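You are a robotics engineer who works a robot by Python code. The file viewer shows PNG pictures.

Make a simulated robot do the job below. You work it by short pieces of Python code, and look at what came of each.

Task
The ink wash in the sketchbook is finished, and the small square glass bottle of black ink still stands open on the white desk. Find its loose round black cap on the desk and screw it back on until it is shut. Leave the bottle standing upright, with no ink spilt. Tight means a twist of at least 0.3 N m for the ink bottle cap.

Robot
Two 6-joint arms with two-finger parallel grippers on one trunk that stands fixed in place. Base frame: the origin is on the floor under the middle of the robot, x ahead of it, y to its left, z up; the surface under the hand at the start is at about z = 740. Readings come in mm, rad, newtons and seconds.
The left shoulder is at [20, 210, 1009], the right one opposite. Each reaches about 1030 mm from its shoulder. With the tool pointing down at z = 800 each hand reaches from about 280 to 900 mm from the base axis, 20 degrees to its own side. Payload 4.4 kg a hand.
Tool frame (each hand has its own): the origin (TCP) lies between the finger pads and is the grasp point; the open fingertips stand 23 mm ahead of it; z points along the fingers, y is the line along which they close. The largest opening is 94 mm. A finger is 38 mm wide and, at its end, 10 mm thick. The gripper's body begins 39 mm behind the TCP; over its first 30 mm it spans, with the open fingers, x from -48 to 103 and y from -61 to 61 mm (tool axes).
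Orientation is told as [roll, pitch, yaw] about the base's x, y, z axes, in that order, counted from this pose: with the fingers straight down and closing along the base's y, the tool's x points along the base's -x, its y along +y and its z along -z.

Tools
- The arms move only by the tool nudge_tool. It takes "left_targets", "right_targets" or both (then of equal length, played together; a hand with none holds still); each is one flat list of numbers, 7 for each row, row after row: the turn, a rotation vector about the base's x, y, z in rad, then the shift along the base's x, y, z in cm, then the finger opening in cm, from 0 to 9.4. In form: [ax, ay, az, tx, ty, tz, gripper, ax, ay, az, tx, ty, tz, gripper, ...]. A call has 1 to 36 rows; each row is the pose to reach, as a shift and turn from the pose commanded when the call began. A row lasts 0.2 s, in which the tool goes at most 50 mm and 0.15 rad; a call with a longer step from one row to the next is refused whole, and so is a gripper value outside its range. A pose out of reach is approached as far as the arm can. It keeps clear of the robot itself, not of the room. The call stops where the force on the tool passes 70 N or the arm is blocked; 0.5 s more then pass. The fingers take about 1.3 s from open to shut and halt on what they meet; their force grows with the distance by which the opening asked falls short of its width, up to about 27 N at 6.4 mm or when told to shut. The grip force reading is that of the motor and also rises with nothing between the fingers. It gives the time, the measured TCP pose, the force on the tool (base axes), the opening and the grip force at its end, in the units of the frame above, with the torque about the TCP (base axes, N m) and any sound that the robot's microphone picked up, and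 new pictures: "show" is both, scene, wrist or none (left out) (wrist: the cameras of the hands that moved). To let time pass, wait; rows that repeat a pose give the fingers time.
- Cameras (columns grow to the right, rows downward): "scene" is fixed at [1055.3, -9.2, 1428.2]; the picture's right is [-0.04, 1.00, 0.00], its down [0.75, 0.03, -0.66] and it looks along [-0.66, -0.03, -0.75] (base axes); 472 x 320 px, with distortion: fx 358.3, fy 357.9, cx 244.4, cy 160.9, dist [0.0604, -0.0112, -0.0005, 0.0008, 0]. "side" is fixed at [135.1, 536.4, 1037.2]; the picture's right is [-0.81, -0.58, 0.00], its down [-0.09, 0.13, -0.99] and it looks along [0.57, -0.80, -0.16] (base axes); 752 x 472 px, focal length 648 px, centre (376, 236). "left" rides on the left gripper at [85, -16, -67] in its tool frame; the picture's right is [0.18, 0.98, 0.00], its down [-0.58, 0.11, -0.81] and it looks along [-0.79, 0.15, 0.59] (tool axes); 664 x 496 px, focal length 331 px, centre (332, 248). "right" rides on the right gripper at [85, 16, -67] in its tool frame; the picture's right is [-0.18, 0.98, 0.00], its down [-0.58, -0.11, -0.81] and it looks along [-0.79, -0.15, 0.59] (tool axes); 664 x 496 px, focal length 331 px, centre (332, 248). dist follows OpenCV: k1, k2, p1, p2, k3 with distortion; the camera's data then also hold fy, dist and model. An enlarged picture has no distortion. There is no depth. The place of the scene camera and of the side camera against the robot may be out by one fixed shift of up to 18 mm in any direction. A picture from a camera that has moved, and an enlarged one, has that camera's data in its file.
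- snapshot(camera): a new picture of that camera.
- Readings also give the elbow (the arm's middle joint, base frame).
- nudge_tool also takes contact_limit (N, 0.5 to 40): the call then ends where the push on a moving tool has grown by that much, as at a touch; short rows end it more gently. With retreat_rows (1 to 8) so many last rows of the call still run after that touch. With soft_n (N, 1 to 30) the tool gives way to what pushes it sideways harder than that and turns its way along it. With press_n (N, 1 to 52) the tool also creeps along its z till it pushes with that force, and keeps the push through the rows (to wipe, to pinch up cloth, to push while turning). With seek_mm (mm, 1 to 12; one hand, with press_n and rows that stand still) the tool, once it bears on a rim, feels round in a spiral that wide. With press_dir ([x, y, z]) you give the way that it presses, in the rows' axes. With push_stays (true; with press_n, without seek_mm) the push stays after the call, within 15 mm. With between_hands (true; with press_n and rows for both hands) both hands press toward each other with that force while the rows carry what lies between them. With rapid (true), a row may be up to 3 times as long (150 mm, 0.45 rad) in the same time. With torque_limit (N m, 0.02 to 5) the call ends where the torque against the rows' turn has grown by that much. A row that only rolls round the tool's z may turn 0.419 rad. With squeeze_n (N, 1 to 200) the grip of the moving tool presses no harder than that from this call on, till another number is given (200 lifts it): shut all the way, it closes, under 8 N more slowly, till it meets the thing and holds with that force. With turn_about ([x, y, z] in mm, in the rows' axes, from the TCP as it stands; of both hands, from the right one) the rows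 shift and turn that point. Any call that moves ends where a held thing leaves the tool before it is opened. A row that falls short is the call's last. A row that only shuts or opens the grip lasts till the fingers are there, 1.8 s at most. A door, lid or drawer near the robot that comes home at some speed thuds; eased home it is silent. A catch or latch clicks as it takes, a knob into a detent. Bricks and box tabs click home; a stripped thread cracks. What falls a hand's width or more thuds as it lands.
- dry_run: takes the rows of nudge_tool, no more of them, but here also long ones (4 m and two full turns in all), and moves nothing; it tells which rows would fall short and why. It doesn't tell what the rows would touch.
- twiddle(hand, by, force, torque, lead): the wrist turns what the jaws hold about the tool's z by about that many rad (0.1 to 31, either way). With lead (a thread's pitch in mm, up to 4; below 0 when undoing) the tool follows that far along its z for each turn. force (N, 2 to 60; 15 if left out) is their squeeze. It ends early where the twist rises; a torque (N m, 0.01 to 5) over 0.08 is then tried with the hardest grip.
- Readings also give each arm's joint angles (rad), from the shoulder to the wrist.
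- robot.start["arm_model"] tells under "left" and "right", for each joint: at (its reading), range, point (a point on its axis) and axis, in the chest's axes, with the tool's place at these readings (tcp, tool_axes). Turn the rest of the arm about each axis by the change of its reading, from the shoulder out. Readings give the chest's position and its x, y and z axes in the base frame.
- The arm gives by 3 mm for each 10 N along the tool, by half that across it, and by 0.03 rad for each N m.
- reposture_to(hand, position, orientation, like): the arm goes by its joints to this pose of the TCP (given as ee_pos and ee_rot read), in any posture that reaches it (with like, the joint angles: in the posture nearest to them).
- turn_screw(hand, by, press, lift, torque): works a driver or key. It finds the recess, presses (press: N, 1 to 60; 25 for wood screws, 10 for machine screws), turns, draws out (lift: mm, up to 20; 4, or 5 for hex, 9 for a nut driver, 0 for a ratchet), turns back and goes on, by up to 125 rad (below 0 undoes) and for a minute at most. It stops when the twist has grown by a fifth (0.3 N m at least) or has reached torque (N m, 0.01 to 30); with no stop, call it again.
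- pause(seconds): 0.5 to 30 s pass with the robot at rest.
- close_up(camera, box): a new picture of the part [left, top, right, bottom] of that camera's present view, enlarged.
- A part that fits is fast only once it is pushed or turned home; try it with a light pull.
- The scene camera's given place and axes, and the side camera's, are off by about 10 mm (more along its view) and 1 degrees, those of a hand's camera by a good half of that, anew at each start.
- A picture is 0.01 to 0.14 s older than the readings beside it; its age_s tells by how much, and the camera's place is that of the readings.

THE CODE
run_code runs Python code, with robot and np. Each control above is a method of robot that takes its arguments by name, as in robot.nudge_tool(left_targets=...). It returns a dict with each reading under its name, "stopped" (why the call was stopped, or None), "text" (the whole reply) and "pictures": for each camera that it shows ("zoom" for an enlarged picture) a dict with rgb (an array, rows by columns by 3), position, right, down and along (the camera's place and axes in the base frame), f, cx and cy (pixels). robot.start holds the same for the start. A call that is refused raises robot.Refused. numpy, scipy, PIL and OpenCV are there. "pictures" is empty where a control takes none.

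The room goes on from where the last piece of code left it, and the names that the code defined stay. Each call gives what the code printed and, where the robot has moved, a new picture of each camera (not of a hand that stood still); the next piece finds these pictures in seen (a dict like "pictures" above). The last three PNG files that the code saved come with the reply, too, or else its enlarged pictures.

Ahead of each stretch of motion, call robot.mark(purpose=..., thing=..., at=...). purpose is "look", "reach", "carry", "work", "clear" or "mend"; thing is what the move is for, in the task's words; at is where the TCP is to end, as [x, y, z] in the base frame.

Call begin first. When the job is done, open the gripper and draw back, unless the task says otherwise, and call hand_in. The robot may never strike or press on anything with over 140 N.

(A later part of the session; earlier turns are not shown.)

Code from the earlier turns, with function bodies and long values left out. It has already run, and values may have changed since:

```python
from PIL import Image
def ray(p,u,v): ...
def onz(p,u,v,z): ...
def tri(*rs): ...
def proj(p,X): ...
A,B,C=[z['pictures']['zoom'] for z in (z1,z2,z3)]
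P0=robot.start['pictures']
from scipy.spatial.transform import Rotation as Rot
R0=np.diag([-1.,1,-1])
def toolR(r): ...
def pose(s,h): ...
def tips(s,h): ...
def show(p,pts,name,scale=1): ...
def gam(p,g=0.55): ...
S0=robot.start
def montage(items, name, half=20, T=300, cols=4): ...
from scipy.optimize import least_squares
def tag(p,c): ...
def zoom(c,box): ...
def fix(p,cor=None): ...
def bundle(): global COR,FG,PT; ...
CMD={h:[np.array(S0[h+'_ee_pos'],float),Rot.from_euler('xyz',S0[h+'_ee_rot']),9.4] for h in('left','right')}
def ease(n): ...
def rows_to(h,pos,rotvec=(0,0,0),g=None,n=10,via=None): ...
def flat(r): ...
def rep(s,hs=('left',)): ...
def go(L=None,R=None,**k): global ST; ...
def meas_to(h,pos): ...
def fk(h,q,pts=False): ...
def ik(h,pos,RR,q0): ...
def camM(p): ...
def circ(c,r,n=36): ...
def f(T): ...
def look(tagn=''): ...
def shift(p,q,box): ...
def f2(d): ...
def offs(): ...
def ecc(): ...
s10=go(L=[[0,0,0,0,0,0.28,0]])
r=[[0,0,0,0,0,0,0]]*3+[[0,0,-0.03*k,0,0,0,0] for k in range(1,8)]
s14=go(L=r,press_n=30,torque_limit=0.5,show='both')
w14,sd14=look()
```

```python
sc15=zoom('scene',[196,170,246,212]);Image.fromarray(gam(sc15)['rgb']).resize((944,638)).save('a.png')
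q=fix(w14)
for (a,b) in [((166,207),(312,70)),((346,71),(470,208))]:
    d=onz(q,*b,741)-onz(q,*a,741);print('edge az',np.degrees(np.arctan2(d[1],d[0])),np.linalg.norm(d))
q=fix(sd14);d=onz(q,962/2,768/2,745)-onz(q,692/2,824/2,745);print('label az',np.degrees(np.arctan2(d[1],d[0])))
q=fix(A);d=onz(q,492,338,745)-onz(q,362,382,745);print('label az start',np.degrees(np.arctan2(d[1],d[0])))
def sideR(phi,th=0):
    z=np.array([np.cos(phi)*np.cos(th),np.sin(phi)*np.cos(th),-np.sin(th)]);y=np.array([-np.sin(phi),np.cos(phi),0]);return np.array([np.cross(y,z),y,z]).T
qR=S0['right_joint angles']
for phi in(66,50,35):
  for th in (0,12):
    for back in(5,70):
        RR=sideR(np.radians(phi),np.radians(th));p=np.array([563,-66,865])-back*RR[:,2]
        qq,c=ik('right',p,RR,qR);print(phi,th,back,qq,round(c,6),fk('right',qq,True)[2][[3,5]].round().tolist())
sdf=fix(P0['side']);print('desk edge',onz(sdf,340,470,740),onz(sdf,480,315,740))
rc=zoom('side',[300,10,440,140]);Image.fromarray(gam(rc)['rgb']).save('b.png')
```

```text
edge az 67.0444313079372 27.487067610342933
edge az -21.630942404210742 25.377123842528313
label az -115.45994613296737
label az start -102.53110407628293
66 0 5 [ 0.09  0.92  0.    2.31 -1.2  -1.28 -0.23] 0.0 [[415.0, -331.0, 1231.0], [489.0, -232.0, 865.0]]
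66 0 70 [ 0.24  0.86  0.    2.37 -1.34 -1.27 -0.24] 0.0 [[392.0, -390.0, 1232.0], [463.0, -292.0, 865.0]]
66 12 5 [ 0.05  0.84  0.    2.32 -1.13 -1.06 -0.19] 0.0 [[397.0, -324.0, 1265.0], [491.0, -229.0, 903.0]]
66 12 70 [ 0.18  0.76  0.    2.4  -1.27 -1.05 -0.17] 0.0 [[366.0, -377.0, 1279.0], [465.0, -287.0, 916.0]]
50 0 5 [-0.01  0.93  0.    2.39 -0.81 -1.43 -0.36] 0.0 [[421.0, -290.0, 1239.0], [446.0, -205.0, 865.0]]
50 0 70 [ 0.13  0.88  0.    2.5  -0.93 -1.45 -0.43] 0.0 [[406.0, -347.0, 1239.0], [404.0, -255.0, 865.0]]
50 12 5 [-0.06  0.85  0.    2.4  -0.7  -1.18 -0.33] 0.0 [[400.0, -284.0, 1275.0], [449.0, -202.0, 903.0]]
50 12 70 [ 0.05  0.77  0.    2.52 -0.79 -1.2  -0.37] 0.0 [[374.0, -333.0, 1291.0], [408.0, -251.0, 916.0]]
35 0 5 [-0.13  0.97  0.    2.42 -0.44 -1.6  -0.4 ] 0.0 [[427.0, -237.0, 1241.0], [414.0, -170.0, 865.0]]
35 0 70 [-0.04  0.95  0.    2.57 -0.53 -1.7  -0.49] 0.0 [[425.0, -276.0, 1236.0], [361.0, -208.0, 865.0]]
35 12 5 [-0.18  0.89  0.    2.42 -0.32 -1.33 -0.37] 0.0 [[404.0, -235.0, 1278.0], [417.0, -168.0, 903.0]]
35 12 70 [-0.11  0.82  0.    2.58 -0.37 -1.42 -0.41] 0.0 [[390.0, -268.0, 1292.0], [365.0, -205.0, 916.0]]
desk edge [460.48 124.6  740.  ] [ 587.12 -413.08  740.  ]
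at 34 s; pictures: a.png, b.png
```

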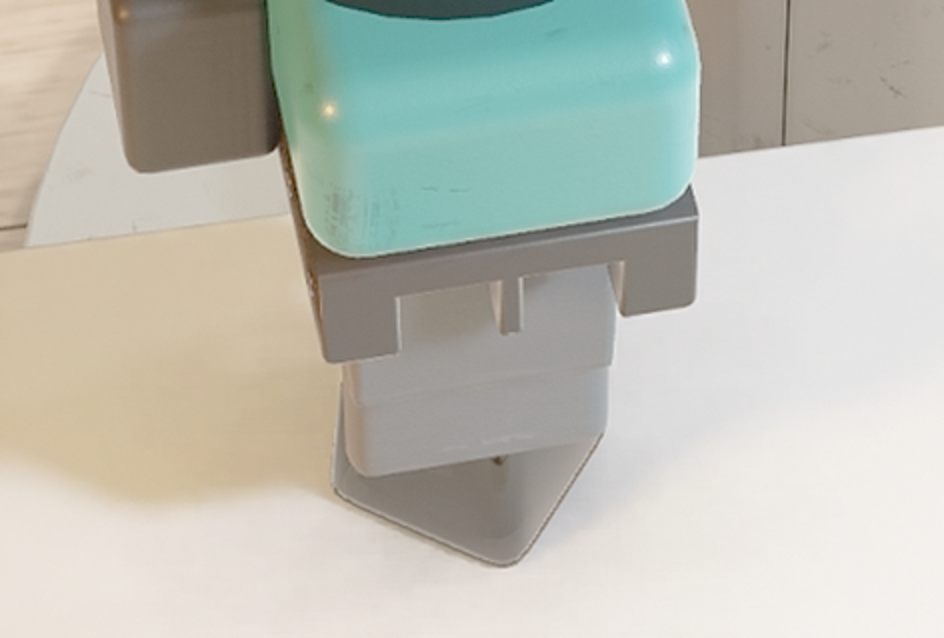

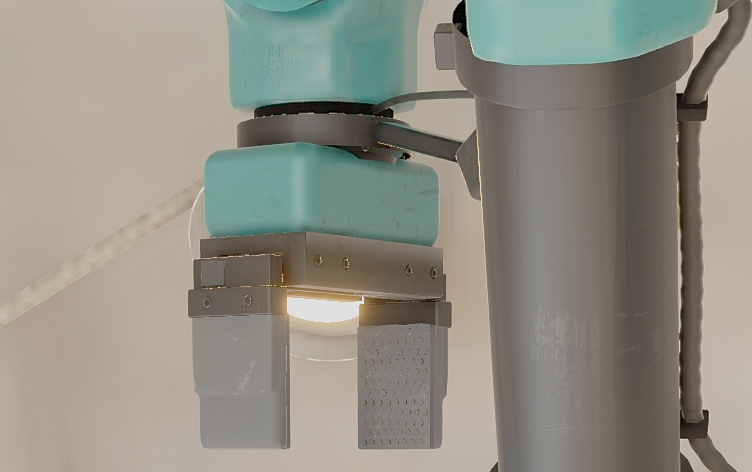

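```python
phi=np.radians(66.5);RRt=sideR(phi);ap=RRt[:,2]
BC=np.array([563.,-66,880]);pre=BC-70*ap
rvR=(Rot.from_matrix(RRt@R0.T)*CMD['right'][1].inv()).as_rotvec();print(rvR,np.linalg.norm(rvR))
n=22
rR=rows_to('right',pre,rotvec=rvR,g=5.8,n=n,via=[[630,-270,990],BC-170*ap])
sr=np.r_[ease(20),1,1];rR[:,:3]=np.outer(sr,rvR)
rL=np.array([[0,0,0,0,0,14.6*s,0] for s in ease(n)])
print(robot.dry_run(left_targets=flat(rL),right_targets=flat(rR))['text'])
qq=qR
for row in rR:
    p=CMD['right'][0]+row[3:6]*10;RR=(Rot.from_rotvec(row[:3])*CMD['right'][1]).as_matrix()@R0
    qq,c=ik('right',p,RR,qq);cam=p+RR@[85,16,-67]
    print(p.round(),qq,'cam',cam.round(),'wrist',fk('right',qq,True)[2][5].round())
print(np.linalg.norm(np.diff(rR[:,:3],axis=0),axis=1).max())
```

```text
[ 0.9  -1.38  0.9 ] 1.8766256247506716
every row is in reach
[ 705. -227. 1062.] [-0.19  0.67  0.    1.39 -0.37  1.16  0.34] cam [ 619. -212. 1128.] wrist [ 703. -228. 1239.]
[ 701. -229. 1058.] [-0.18  0.65  0.    1.43 -0.37  1.1   0.32] cam [ 613. -217. 1122.] wrist [ 694. -234. 1235.]
[ 694. -232. 1052.] [-0.17  0.62  0.    1.5  -0.36  1.02  0.29] cam [ 603. -225. 1112.] wrist [ 680. -242. 1228.]
[ 685. -236. 1043.] [-0.15  0.59  0.    1.58 -0.34  0.9   0.24] cam [ 591. -234. 1098.] wrist [ 661. -253. 1218.]
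[ 674. -239. 1033.] [-0.13  0.55  0.    1.67 -0.31  0.77  0.16] cam [ 575. -244. 1081.] wrist [ 638. -266. 1204.]
[ 660. -241. 1020.] [-0.11  0.52  0.    1.76 -0.25  0.62  0.05] cam [ 559. -254. 1060.] wrist [ 612. -280. 1186.]
[ 645. -243. 1006.] [-0.08  0.49  0.    1.84 -0.13  0.48 -0.13] cam [ 541. -264. 1035.] wrist [ 585. -294. 1165.]
[ 628. -242.  991.] [-0.04  0.47  0.    1.89  0.11  0.37 -0.45] cam [ 524. -271. 1009.] wrist [ 557. -307. 1140.]
[ 611. -240.  975.] [ 0.01  0.47  0.    1.9   0.53  0.33 -0.97] cam [ 508. -276.  980.] wrist [ 530. -319. 1111.]
[ 593. -235.  960.] [ 0.1   0.48  0.    1.92  0.97  0.39 -1.53] cam [ 493. -279.  951.] wrist [ 505. -329. 1081.]
[ 577. -229.  944.] [ 0.18  0.51  0.    1.96  1.29  0.5  -1.98] cam [ 482. -278.  923.] wrist [ 484. -337. 1049.]
[ 562. -221.  930.] [ 0.25  0.55  0.    2.    1.47  0.63 -2.29] cam [ 473. -274.  895.] wrist [ 467. -341. 1018.]
[ 550. -211.  917.] [ 0.29  0.6   0.    2.03  1.56  0.76 -2.5 ] cam [ 468. -267.  871.] wrist [ 455. -342.  988.]
[ 540. -200.  906.] [ 0.32  0.65  0.    2.04  1.6   0.88 -2.65] cam [ 466. -257.  849.] wrist [ 448. -341.  960.]
[ 533. -188.  897.] [ 0.33  0.7   0.    2.05  1.61  0.99 -2.76] cam [ 468. -246.  832.] wrist [ 445. -336.  936.]
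[ 529. -176.  890.] [ 0.33  0.75  0.    2.04  1.61  1.07 -2.85] cam [ 471. -234.  818.] wrist [ 446. -330.  916.]
[ 528. -164.  885.] [ 0.33  0.79  0.    2.03  1.61  1.14 -2.91] cam [ 477. -221.  807.] wrist [ 449. -322.  900.]
[ 528. -153.  882.] [ 0.31  0.83  0.    2.01  1.6   1.19 -2.95] cam [ 482. -209.  800.] wrist [ 454. -314.  889.]
[ 530. -144.  881.] [ 0.3   0.85  0.    2.    1.61  1.22 -2.97] cam [ 488. -199.  797.] wrist [ 459. -306.  883.]
[ 533. -137.  880.] [ 0.29  0.86  0.    1.99  1.61  1.22 -2.98] cam [ 491. -192.  795.] wrist [ 462. -299.  880.]
[ 534. -132.  880.] [ 0.28  0.86  0.    1.99  1.62  1.22 -2.98] cam [ 493. -187.  795.] wrist [ 464. -294.  880.]
[ 535. -130.  880.] [ 0.28  0.87  0.    1.99  1.63  1.22 -2.98] cam [ 494. -185.  795.] wrist [ 465. -293.  880.]
0.1402777654501129
at 34 s; pictures: scene, side
```

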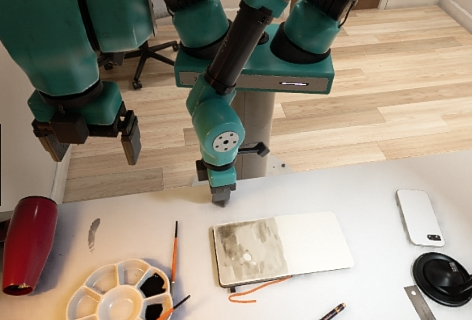

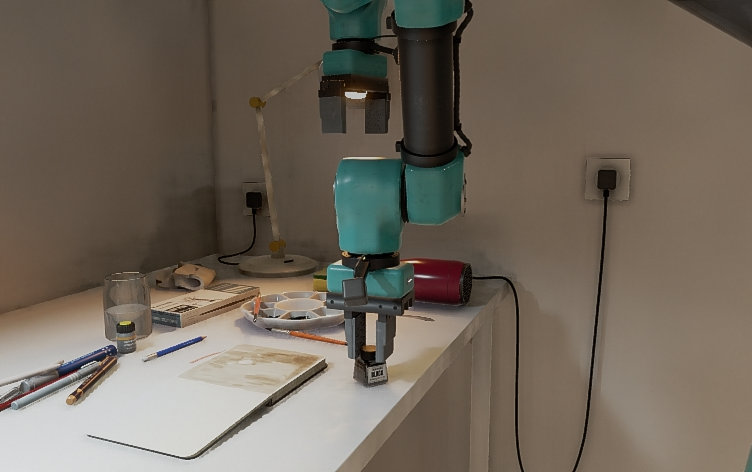

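```python
pre=BC-80*ap
qP,c=ik('right',pre,RRt,[0.24,0.86,0,2.37,-1.34,-1.27,-0.24]);print(qP,c)
for s in np.linspace(0,1,13):
    qq=np.array(qR)*(1-s)+qP*s;T,RR,P=fk('right',qq,True)
    print(T.round(),'z',RR[:,2],'cam',(T+RR@[85,16,-67]).round(),'wrist',P[5].round(),'elbow',P[3].round())
qL,c=ik('left',np.array([563,-66,931.]),toolR([0,0,-1.3]),s14['left_joint angles']);print(qL,fk('left',qL,True)[2].round())
eul=Rot.from_matrix(RRt@R0.T).as_euler('xyz');print(eul, np.abs(toolR([0,-np.pi/2,phi])-RRt).max())
```

```text
[ 0.26  0.82  0.    2.38 -1.38 -1.26 -0.21] 2.8606445738080523e-25
[ 706. -227. 1062.] z [-0. -0. -1.] cam [ 621. -211. 1129.] wrist [ 706. -227. 1239.] elbow [ 341. -268. 1346.]
[ 722. -240. 1024.] z [ 0.11 -0.01 -0.99] cam [ 629. -231. 1081.] wrist [ 702. -238. 1200.] elbow [ 347. -277. 1338.]
[ 734. -249.  989.] z [ 0.22 -0.   -0.97] cam [ 635. -249. 1035.] wrist [ 695. -249. 1161.] elbow [ 353. -287. 1330.]
[ 741. -253.  956.] z [ 0.32  0.04 -0.95] cam [ 638. -265.  992.] wrist [ 684. -259. 1124.] elbow [ 358. -297. 1323.]
[ 742. -251.  927.] z [ 0.41  0.1  -0.91] cam [ 638. -276.  951.] wrist [ 670. -269. 1087.] elbow [ 363. -307. 1314.]
[ 736. -243.  900.] z [ 0.47  0.19 -0.86] cam [ 635. -283.  914.] wrist [ 653. -277. 1053.] elbow [ 367. -318. 1306.]
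[ 723. -231.  878.] z [ 0.51  0.31 -0.8 ] cam [ 628. -283.  880.] wrist [ 633. -285. 1020.] elbow [ 370. -329. 1298.]
[ 704. -214.  861.] z [ 0.53  0.44 -0.73] cam [ 616. -278.  850.] wrist [ 610. -292.  989.] elbow [ 373. -340. 1290.]
[ 678. -196.  850.] z [ 0.53  0.57 -0.63] cam [ 599. -268.  825.] wrist [ 584. -297.  961.] elbow [ 375. -351. 1281.]
[ 646. -177.  846.] z [ 0.51  0.7  -0.51] cam [ 578. -253.  806.] wrist [ 556. -300.  936.] elbow [ 377. -362. 1272.]
[ 609. -160.  849.] z [ 0.47  0.8  -0.36] cam [ 551. -235.  794.] wrist [ 526. -302.  914.] elbow [ 379. -374. 1264.]
[ 570. -147.  861.] z [ 0.43  0.88 -0.19] cam [ 522. -214.  790.] wrist [ 494. -303.  895.] elbow [ 379. -386. 1255.]
[ 531. -139.  880.] z [ 0.4   0.92 -0.  ] cam [ 490. -194.  795.] wrist [ 461. -302.  880.] elbow [ 379. -397. 1246.]
[-0.6   0.82  0.    1.81 -0.42  0.76 -0.36] [[  21.  148.  840.]
 [  21.  210. 1008.]
 [ 106.  188. 1117.]
 [ 326.  112. 1350.]
 [ 404.   33. 1290.]
 [ 563.  -66. 1108.]
 [ 563.  -66. 1038.]]
[ 1.16 -1.57  0.  ] 1.6653345369377348e-16
at 34 s; pictures: none, as the robot has not moved
```

```python
robot.mark(purpose='carry',thing='ink bottle',at=[563,-66,935])
rL=np.array([[-0.003*s,0.003*s,0,0,0,15.0*s,0] for s in ease(12)])
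s15=go(L=rL,show='both')
sd15=zoom('side',[325,205,425,290]);sc15=zoom('scene',[185,120,255,180])
Image.fromarray(gam(sd15)['rgb']).resize((1504,944),Image.BICUBIC).save('a.png');Image.fromarray(gam(sc15)['rgb']).resize((944,638),Image.BICUBIC).save('b.png')
```

```text
time_s: 36.3
left_ee_pos: [562.5, -65.6, 931.7]
left_ee_rot: [0.0, -0.005, -1.31]
left_wrist_force: [-0.5, 0.3, -0.4]
left_ft_torque: [0.0, -0.04, 0.04]
left_finger_gap: 25.0
left_finger_force: 26.7
left_joint angles: [-0.597, 0.822, 0.0, 1.806, -0.421, 0.756, -0.368]
left_elbow: [322.9, 114.5, 1352.4]
right_ee_pos: [706.2, -226.3, 1063.1]
right_ee_rot: [-0.001, 0.0, 0.0]
right_wrist_force: [-0.4, 0.6, 0.0]
right_ft_torque: [-0.01, -0.02, -0.01]
right_finger_gap: 94.0
right_finger_force: 0.0
right_joint angles: [-0.188, 0.681, 0.0, 1.377, -0.374, 1.178, 0.349]
right_elbow: [342.5, -267.3, 1347.0]
left joints allow a turn about the tool's z of: [2.618, -3.316]
chest position: [1.0, 0.0, 1007.7]
chest axes: [[1.0, 0.0, 0.0], [0.0, 1.0, 0.0], [0.0, 0.0, 1.0]]
at 37 s; pictures: scene, left, side, a.png, b.png
```

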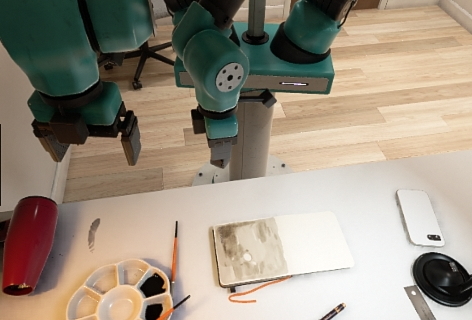

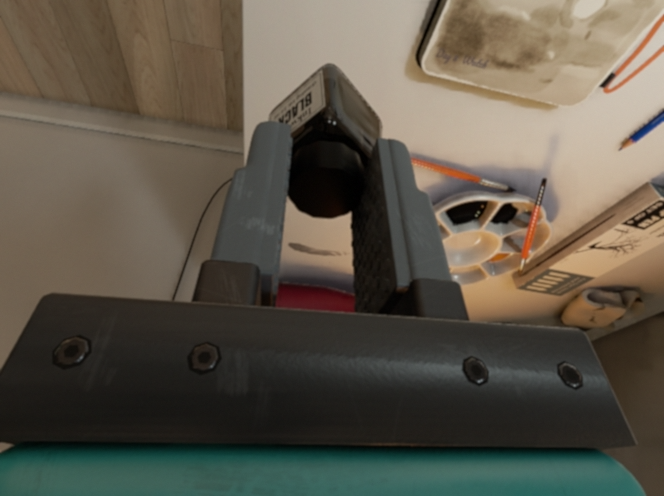

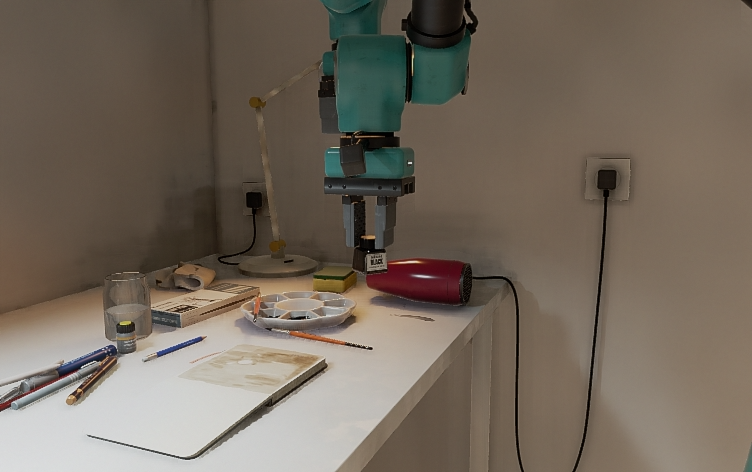

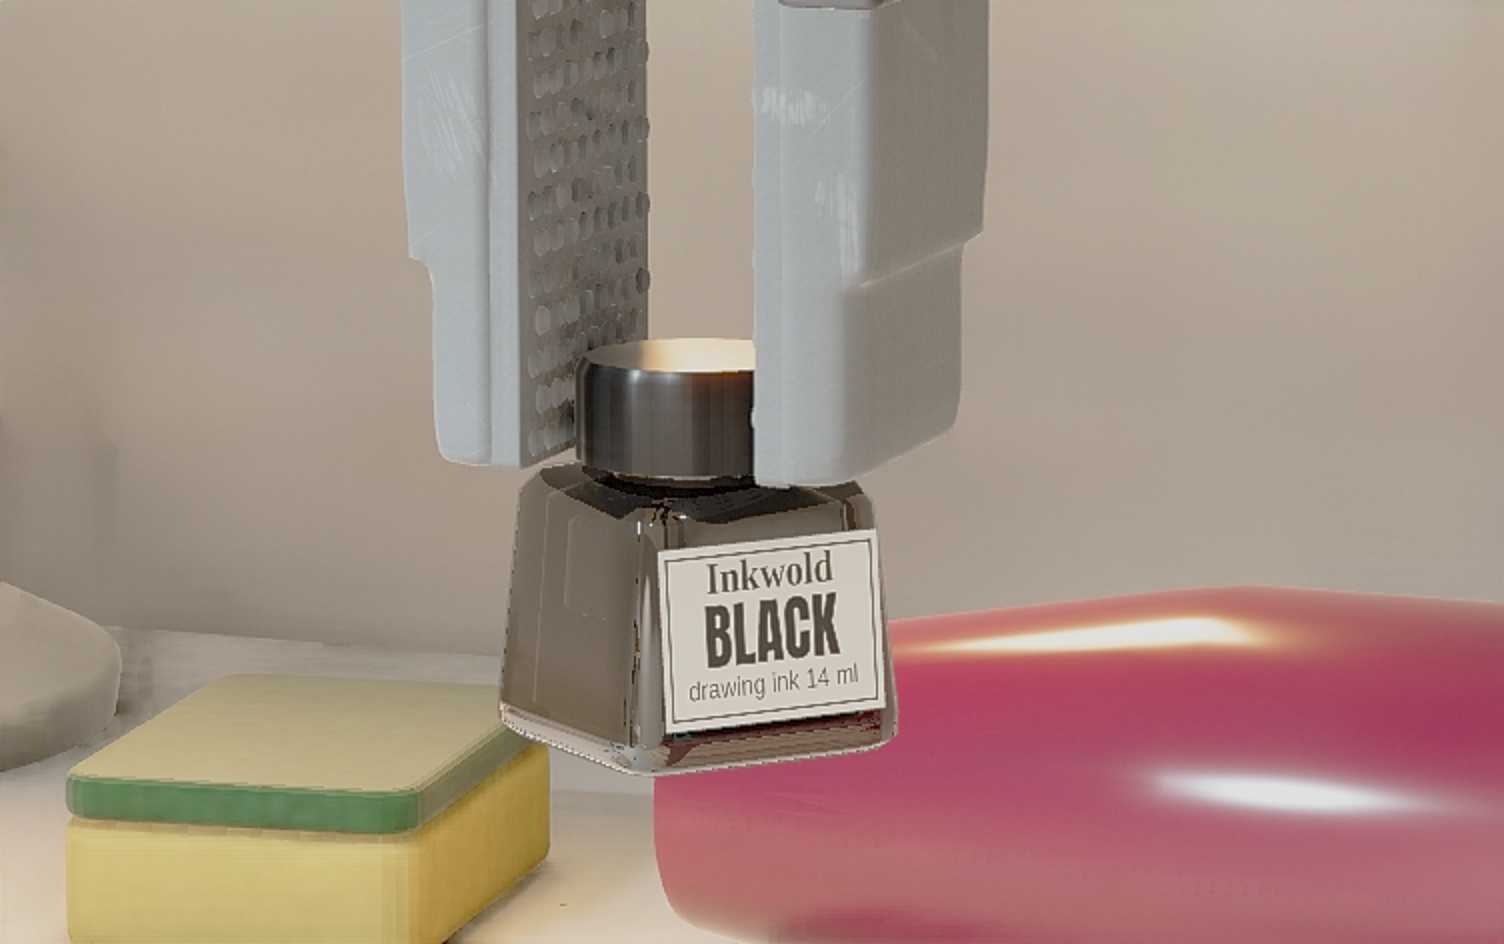

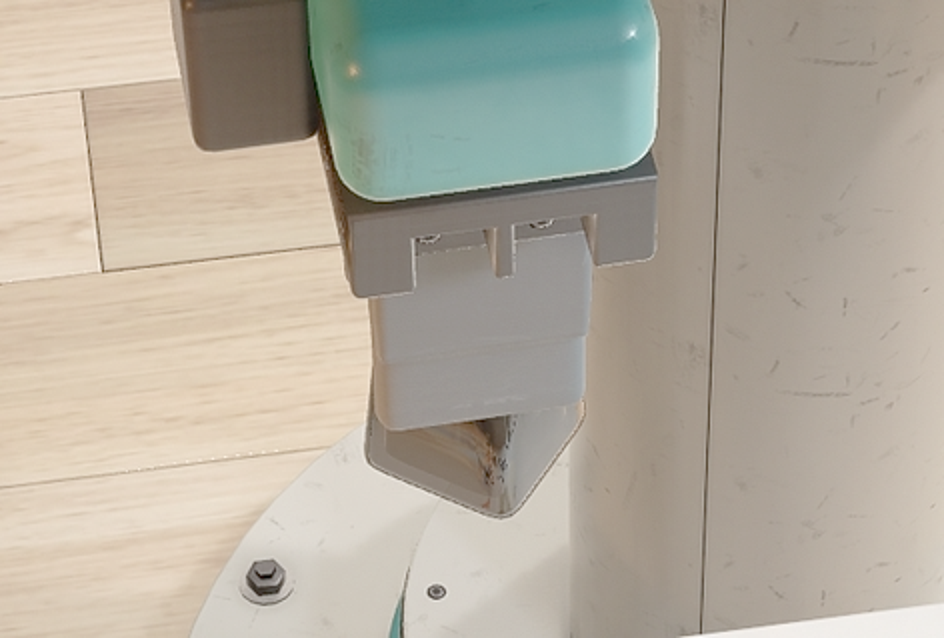

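```python
phi=np.radians(66.0);RRt=sideR(phi);ap=RRt[:,2]
BC=np.array([562.5,-65.6,882]);pre=BC-95*ap
qP,c=ik('right',pre,RRt,qP)
robot.mark(purpose='reach',thing='ink bottle',at=[float(x) for x in BC-3*ap])
s16=robot.reposture_to(hand='right',position=[float(x) for x in pre],orientation=[0.0,-np.pi/2,float(phi)],like=[float(x) for x in qP]);ST=s16;print(s16['text'])
CMD['right']=[pre.copy(),Rot.from_matrix(RRt@R0.T),9.4]
print(toolR(s16['right_ee_rot']).round(3).tolist(),RRt.round(3).tolist())
```

```text
time_s: 41.5
left_ee_pos: [562.6, -65.5, 931.5]
left_ee_rot: [0.0, -0.005, -1.31]
left_wrist_force: [0.2, -0.5, -0.8]
left_ft_torque: [0.01, -0.01, 0.05]
left_finger_gap: 25.0
left_finger_force: 27.2
left_joint angles: [-0.597, 0.822, 0.0, 1.806, -0.421, 0.756, -0.368]
left_elbow: [322.9, 114.5, 1352.4]
right_ee_pos: [524.0, -152.4, 881.7]
right_ee_rot: [1.434, -1.567, -0.288]
right_wrist_force: [1.1, 0.2, -0.1]
right_ft_torque: [0.02, 0.0, -0.02]
right_finger_gap: 94.0
right_finger_force: 0.2
right_joint angles: [0.29, 0.808, 0.0, 2.396, -1.393, -1.264, -0.209]
right_elbow: [372.6, -410.2, 1246.3]
chest position: [1.0, 0.0, 1007.7]
chest axes: [[1.0, 0.0, 0.0], [0.0, 1.0, 0.0], [0.0, 0.0, 1.0]]
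[[-0.004, -0.911, 0.412], [0.001, 0.412, 0.911], [-1.0, 0.004, -0.001]] [[-0.0, -0.914, 0.407], [0.0, 0.407, 0.914], [-1.0, 0.0, -0.0]]
at 42 s; pictures: scene, right, side
```

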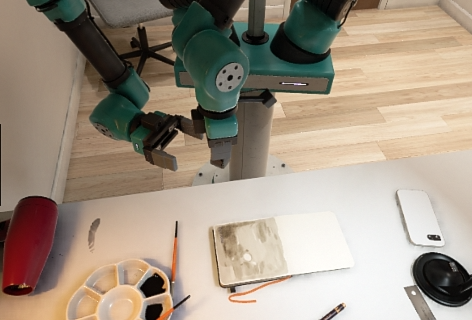

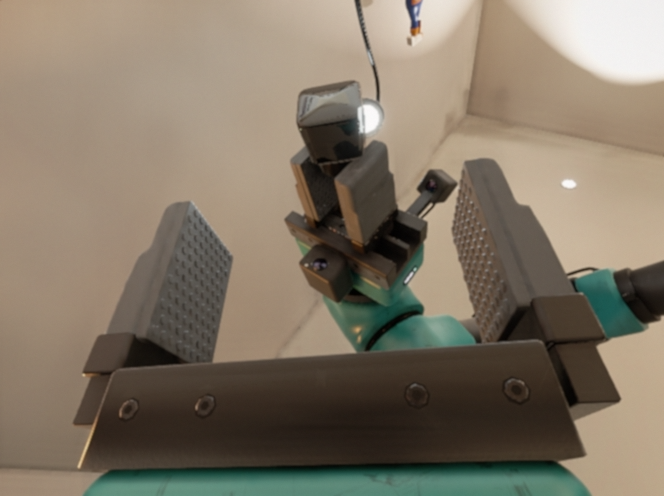

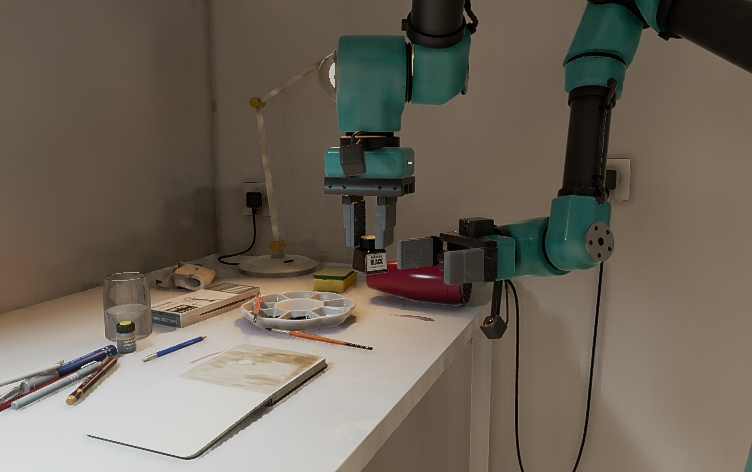

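```python
rw=zoom('right',[275,70,395,170]);Image.fromarray(gam(rw)['rgb']).resize((1328,992),Image.BICUBIC).save('a.png')
sd16=zoom('side',[335,205,505,300]);show(gam(fix(sd16)),tips(s16,'left')+tips(s16,'right'),'b.png',2)
sc16=zoom('scene',[140,105,245,180]);show(gam(fix(sc16)),tips(s16,'left')+tips(s16,'right'),'c.png',3)
```

```text
at 42 s; pictures: a.png, b.png, c.png
```

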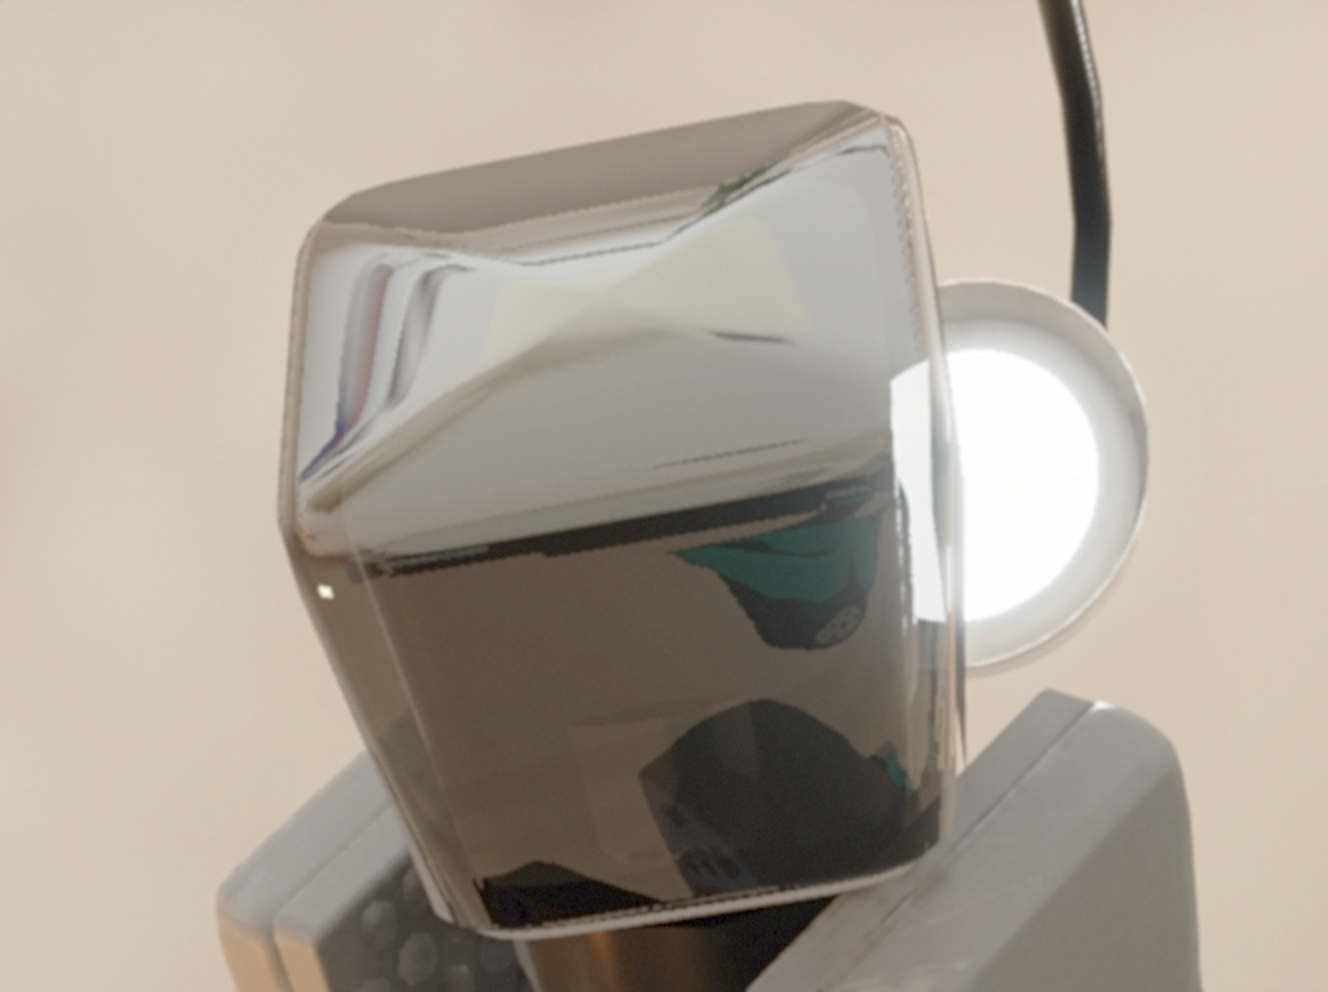

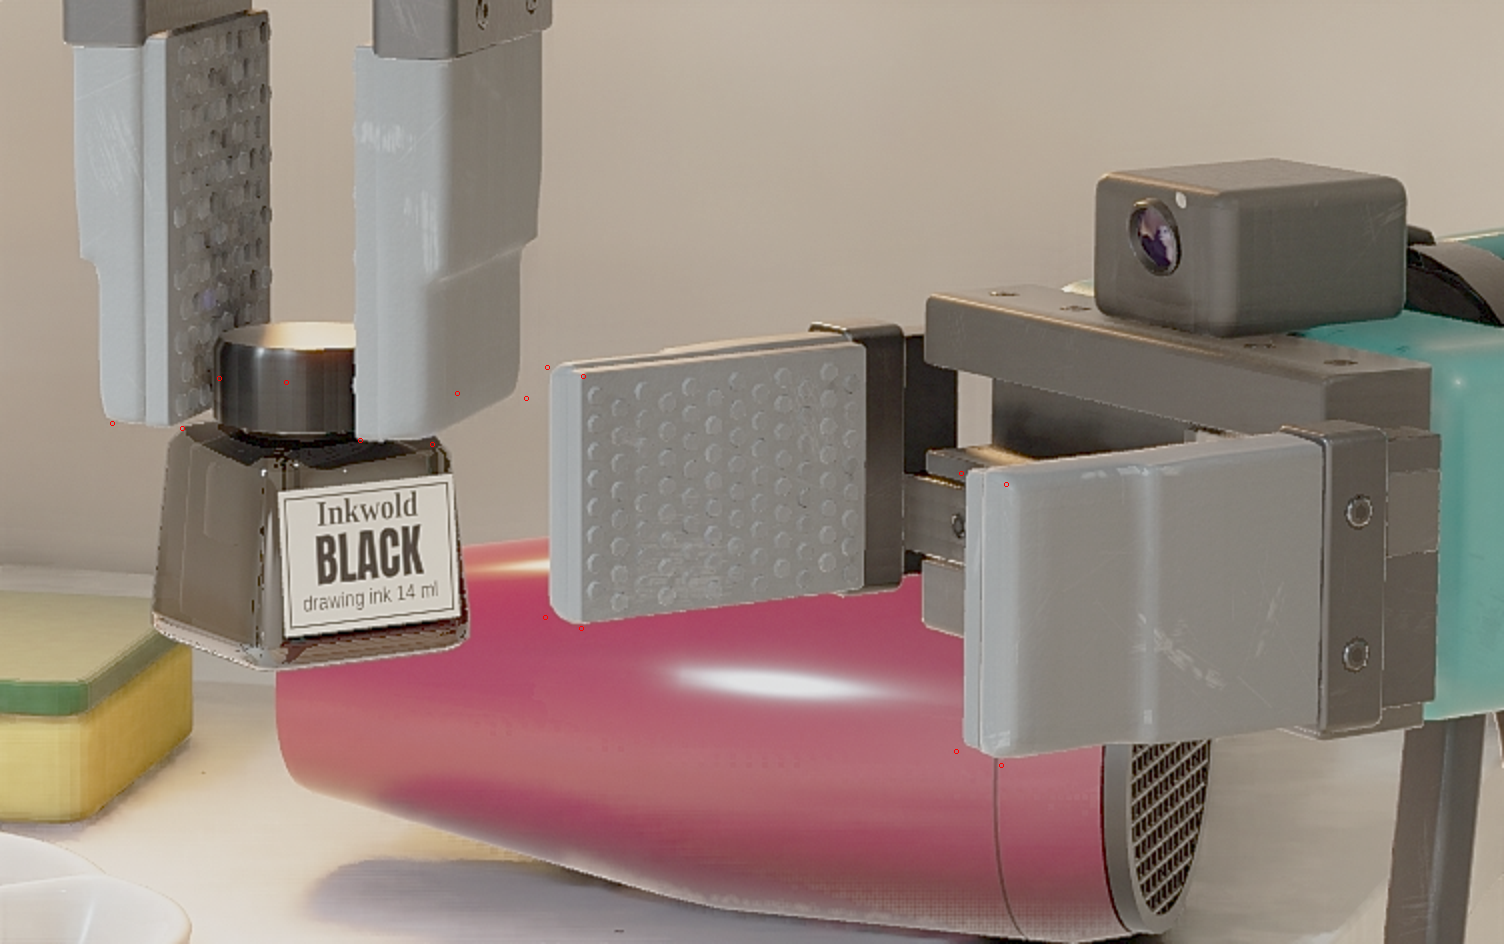

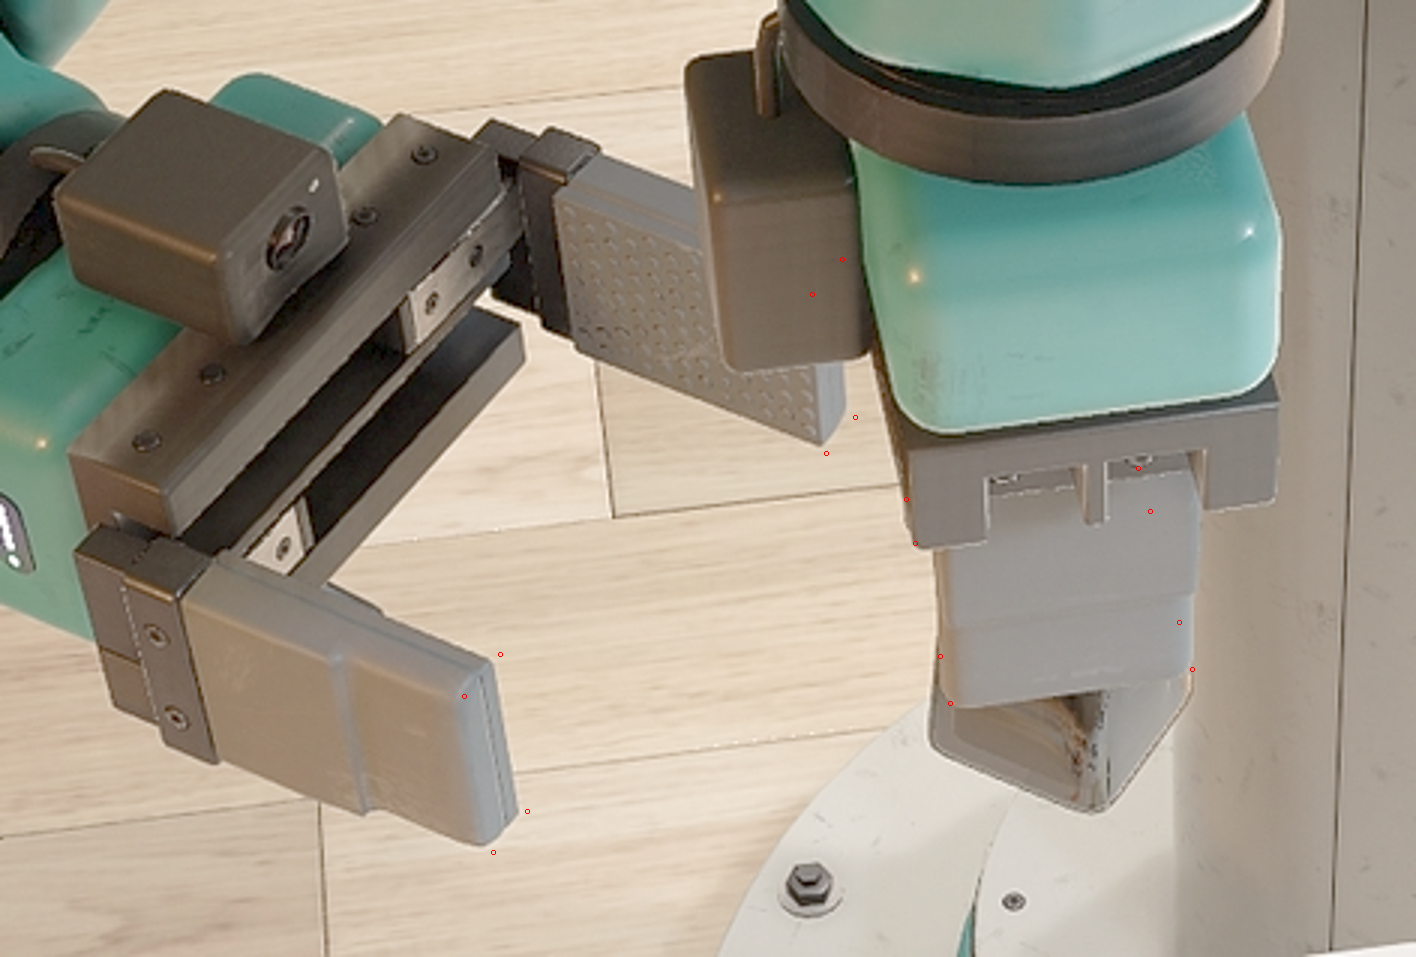

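```python
q=fix(rw);tR,RR=pose(s16,'right')
E={'left':[(296,265),(279,515)],'right':[(915,150),(956,410)],'far':[(385,183),(800,103)]}
for k,(a,b) in E.items():
    pa,pb=[RR.T@(onz(q,u/2,v/2,877.5)-tR) for u,v in(a,b)];print(k,pa,pb,np.degrees(np.arctan2((pa-pb)[1],(pa-pb)[2])))
print('from left reading',RR.T@(BC-tR))
qs2=fix(sd16);qc2=fix(sc16);tL,RL=pose(s16,'left')
def fr(T): return np.concatenate([(proj(qs2,T+RR@x)*2-u)/7 for x,u in[([-18.55,-47.8,23],[582,372]),([18.55,-47.8,23],[580,622]),([-18.55,47.8,23],[966,468]),([18.55,47.8,23],[963,742])]]+[(proj(qc2,T+RR@x)*3-u)/6 for x,u in[([18.55,47.8,23],[823,445]),([-18.55,-47.8,23],[491,660]),([18.55,-47.8,23],[518,812])]])
def fl(T): return np.concatenate([(proj(qs2,T+RL@x)*2-u)/7 for x,u in[([18.55,13.3,23],[167,427]),([18.55,-13.3,23],[356,437])]]+[(proj(qc2,T+RL@[0,22,22.5])*3-[1068,694])/6*[1,.5]])
oR=least_squares(fr,tR);oL=least_squares(fl,tL);print(oR.x-tR,oR.fun,oL.x-tL,oL.fun,RR.T@(oL.x-oR.x))
```

```text
left [  4.08 -16.29 105.41] [  4.1  -15.85  82.19] -1.0812226787904589
right [  4.21  17.05 105.21] [ 4.22 17.62 80.91] -1.3433102430291164
far [  4.1  -11.64 112.19] [  4.18  11.25 112.22] -90.08177945706021
from left reading [-0.35  0.7  94.95]
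[ 0.38 -0.98  0.75] [-0.02  0.11  0.03 -0.48  0.06  0.4  -0.17 -0.01 -0.05  0.29  0.02 -0.28
 -0.02 -0.09] [ 2.16 -0.36 -0.09] [-0.   -0.17 -0.07  0.22 -0.04 -0.15] [-49.01  -0.54  96.36]
at 42 s; pictures: none, as the robot has not moved
```

```python
d=RR@np.array([0.8,0.3,93.0])
robot.mark(purpose='reach',thing='ink bottle',at=[float(x) for x in tR+d])
rR=rows_to('right',CMD['right'][0]+d,rotvec=(0,0,-0.004),g=4.6,n=9)
s17=go(R=rR,show='both')
rw2=zoom('right',[230,130,450,330]);Image.fromarray(gam(rw2)['rgb']).resize((1328,992),Image.BICUBIC).save('a.png')
sd17=zoom('side',[325,205,445,295]);Image.fromarray(gam(sd17)['rgb']).save('b.png')
lw=zoom('left',[220,20,440,220]);Image.fromarray(gam(lw)['rgb']).save('c.png')
```

```text
time_s: 43.6
left_ee_pos: [562.6, -65.5, 931.5]
left_ee_rot: [0.0, -0.005, -1.31]
left_wrist_force: [-0.7, 0.3, -1.3]
left_ft_torque: [0.01, 0.01, 0.0]
left_finger_gap: 25.0
left_finger_force: 27.2
left_joint angles: [-0.597, 0.822, 0.0, 1.806, -0.421, 0.756, -0.368]
left_elbow: [322.9, 114.5, 1352.4]
right_ee_pos: [561.4, -67.2, 881.8]
right_ee_rot: [1.672, -1.566, -0.518]
right_wrist_force: [-0.1, -0.2, -0.5]
right_ft_torque: [0.03, -0.05, 0.02]
right_finger_gap: 47.8
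right_finger_force: 0.0
right_joint angles: [0.075, 0.887, 0.0, 2.313, -1.189, -1.274, -0.199]
right_elbow: [403.6, -329.2, 1244.4]
right joints allow a turn about the tool's z of: [3.142, -2.793]
chest position: [1.0, 0.0, 1007.7]
chest axes: [[1.0, 0.0, 0.0], [0.0, 1.0, 0.0], [0.0, 0.0, 1.0]]
at 44 s; pictures: scene, right, side, a.png, b.png, c.png
```

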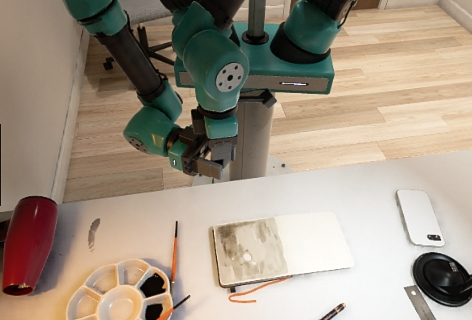

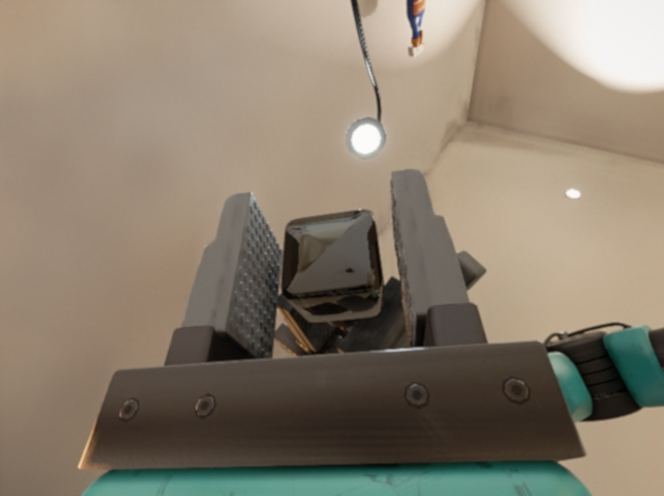

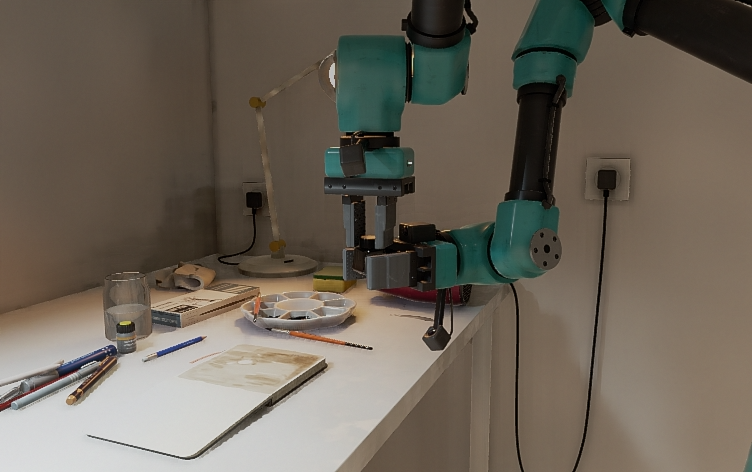

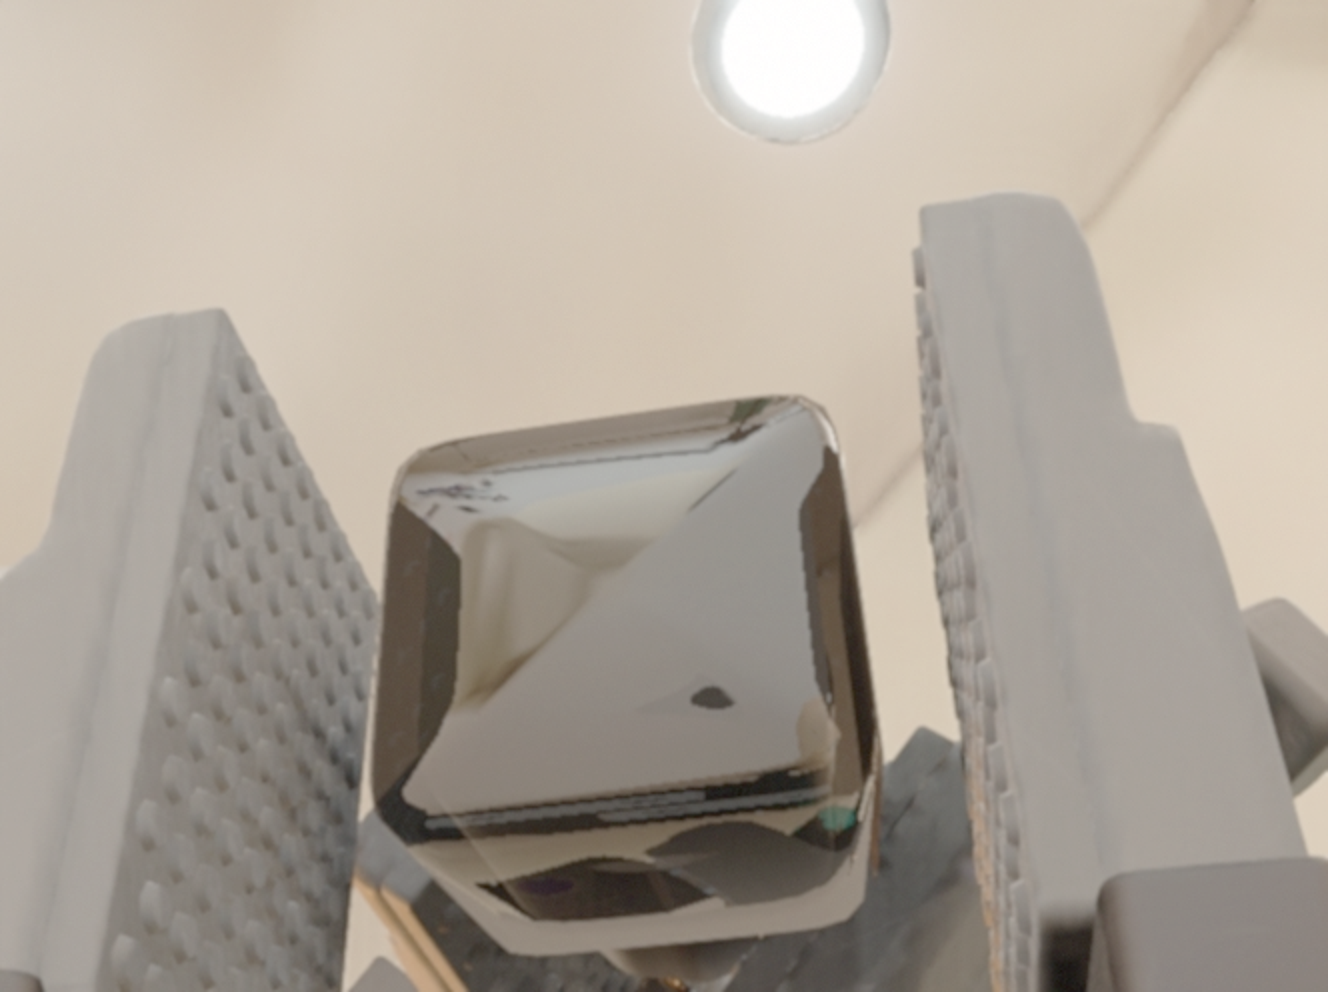

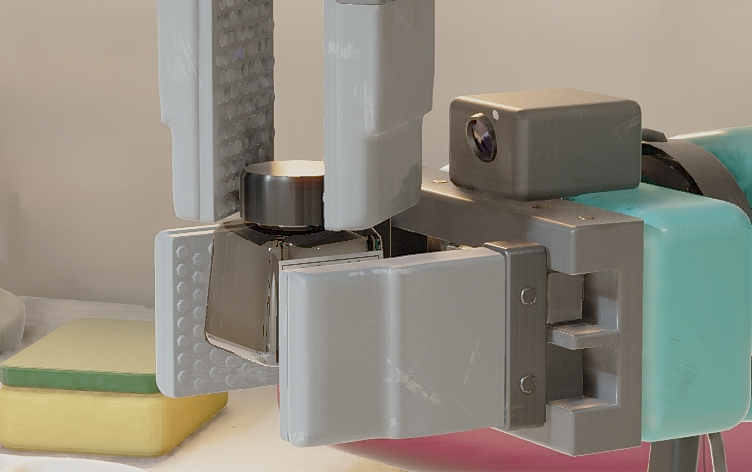

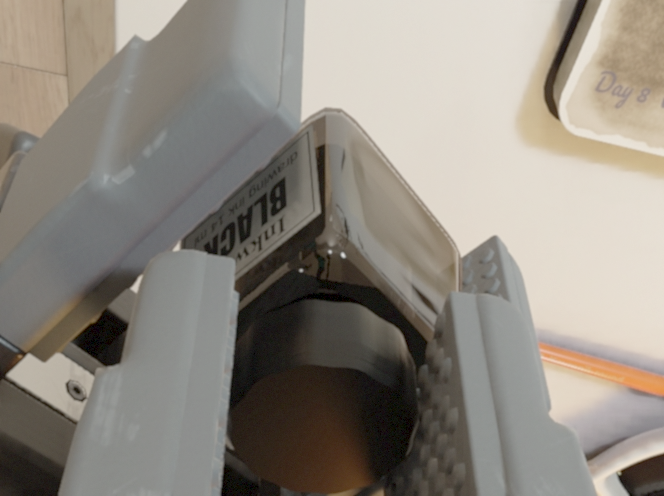

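```python
q=fix(rw2);tR,RR=pose(s17,'right')
T_=lambda u,v,z:RR.T@(onz(q,u/2,v/2,z)-tR)
bl=[T_(u,v,877.5) for u,v in[(390,505),(371,770),(845,470),(877,725)]];fg=[T_(222,309,tR[2]-18.5),T_(921,207,tR[2]-18.5)]
print(bl,fg);off=np.mean(bl,0)[1]-np.mean(fg,0)[1];print('offset',off)
if abs(off)<1.6:
    d=RR@np.array([0,off*0.7 if abs(off)>.7 else 0,0])/10
    robot.mark(purpose='reach',thing='ink bottle',at=[float(x) for x in tR])
    s18=go(R=[[0,0,0,*d,3.9],[0,0,0,*d,0]],show='both')
    sd18=zoom('side',[335,215,415,275]);Image.fromarray(gam(sd18)['rgb']).save('b.png')
    w18=zoom('left',[250,40,410,220]);Image.fromarray(gam(w18)['rgb']).save('a.png')
```

```text
[array([  4.22, -17.47,  12.28]), array([  4.21, -16.9 , -10.22]), array([ 4.38, 15.96, 10.35]), array([  4.37,  16.24, -10.58])] [array([ 18.39, -26.16,  20.13]), array([18.62, 22.84, 20.27])]
offset 1.1142158913056095
time_s: 44.9
left_ee_pos: [562.4, -65.4, 931.5]
left_ee_rot: [-0.002, -0.003, -1.308]
left_wrist_force: [-0.9, -0.5, 0.1]
left_ft_torque: [-0.01, 0.08, 0.03]
left_finger_gap: 25.0
left_finger_force: 26.7
left_joint angles: [-0.597, 0.822, 0.0, 1.806, -0.419, 0.757, -0.368]
left_elbow: [329.5, 112.8, 1348.9]
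right_ee_pos: [560.8, -67.8, 881.2]
right_ee_rot: [1.615, -1.568, -0.471]
right_wrist_force: [1.2, -0.2, 0.1]
right_ft_torque: [0.01, -0.03, -0.03]
right_finger_gap: 34.0
right_finger_force: 26.6
right_joint angles: [0.072, 0.89, 0.0, 2.318, -1.171, -1.278, -0.209]
right_elbow: [406.4, -328.0, 1244.7]
right joints allow a turn about the tool's z of: [3.142, -2.793]
chest position: [1.0, 0.0, 1007.7]
chest axes: [[1.0, 0.0, 0.0], [0.0, 1.0, 0.0], [0.0, 0.0, 1.0]]
at 45 s; pictures: scene, right, side, b.png, a.png
```

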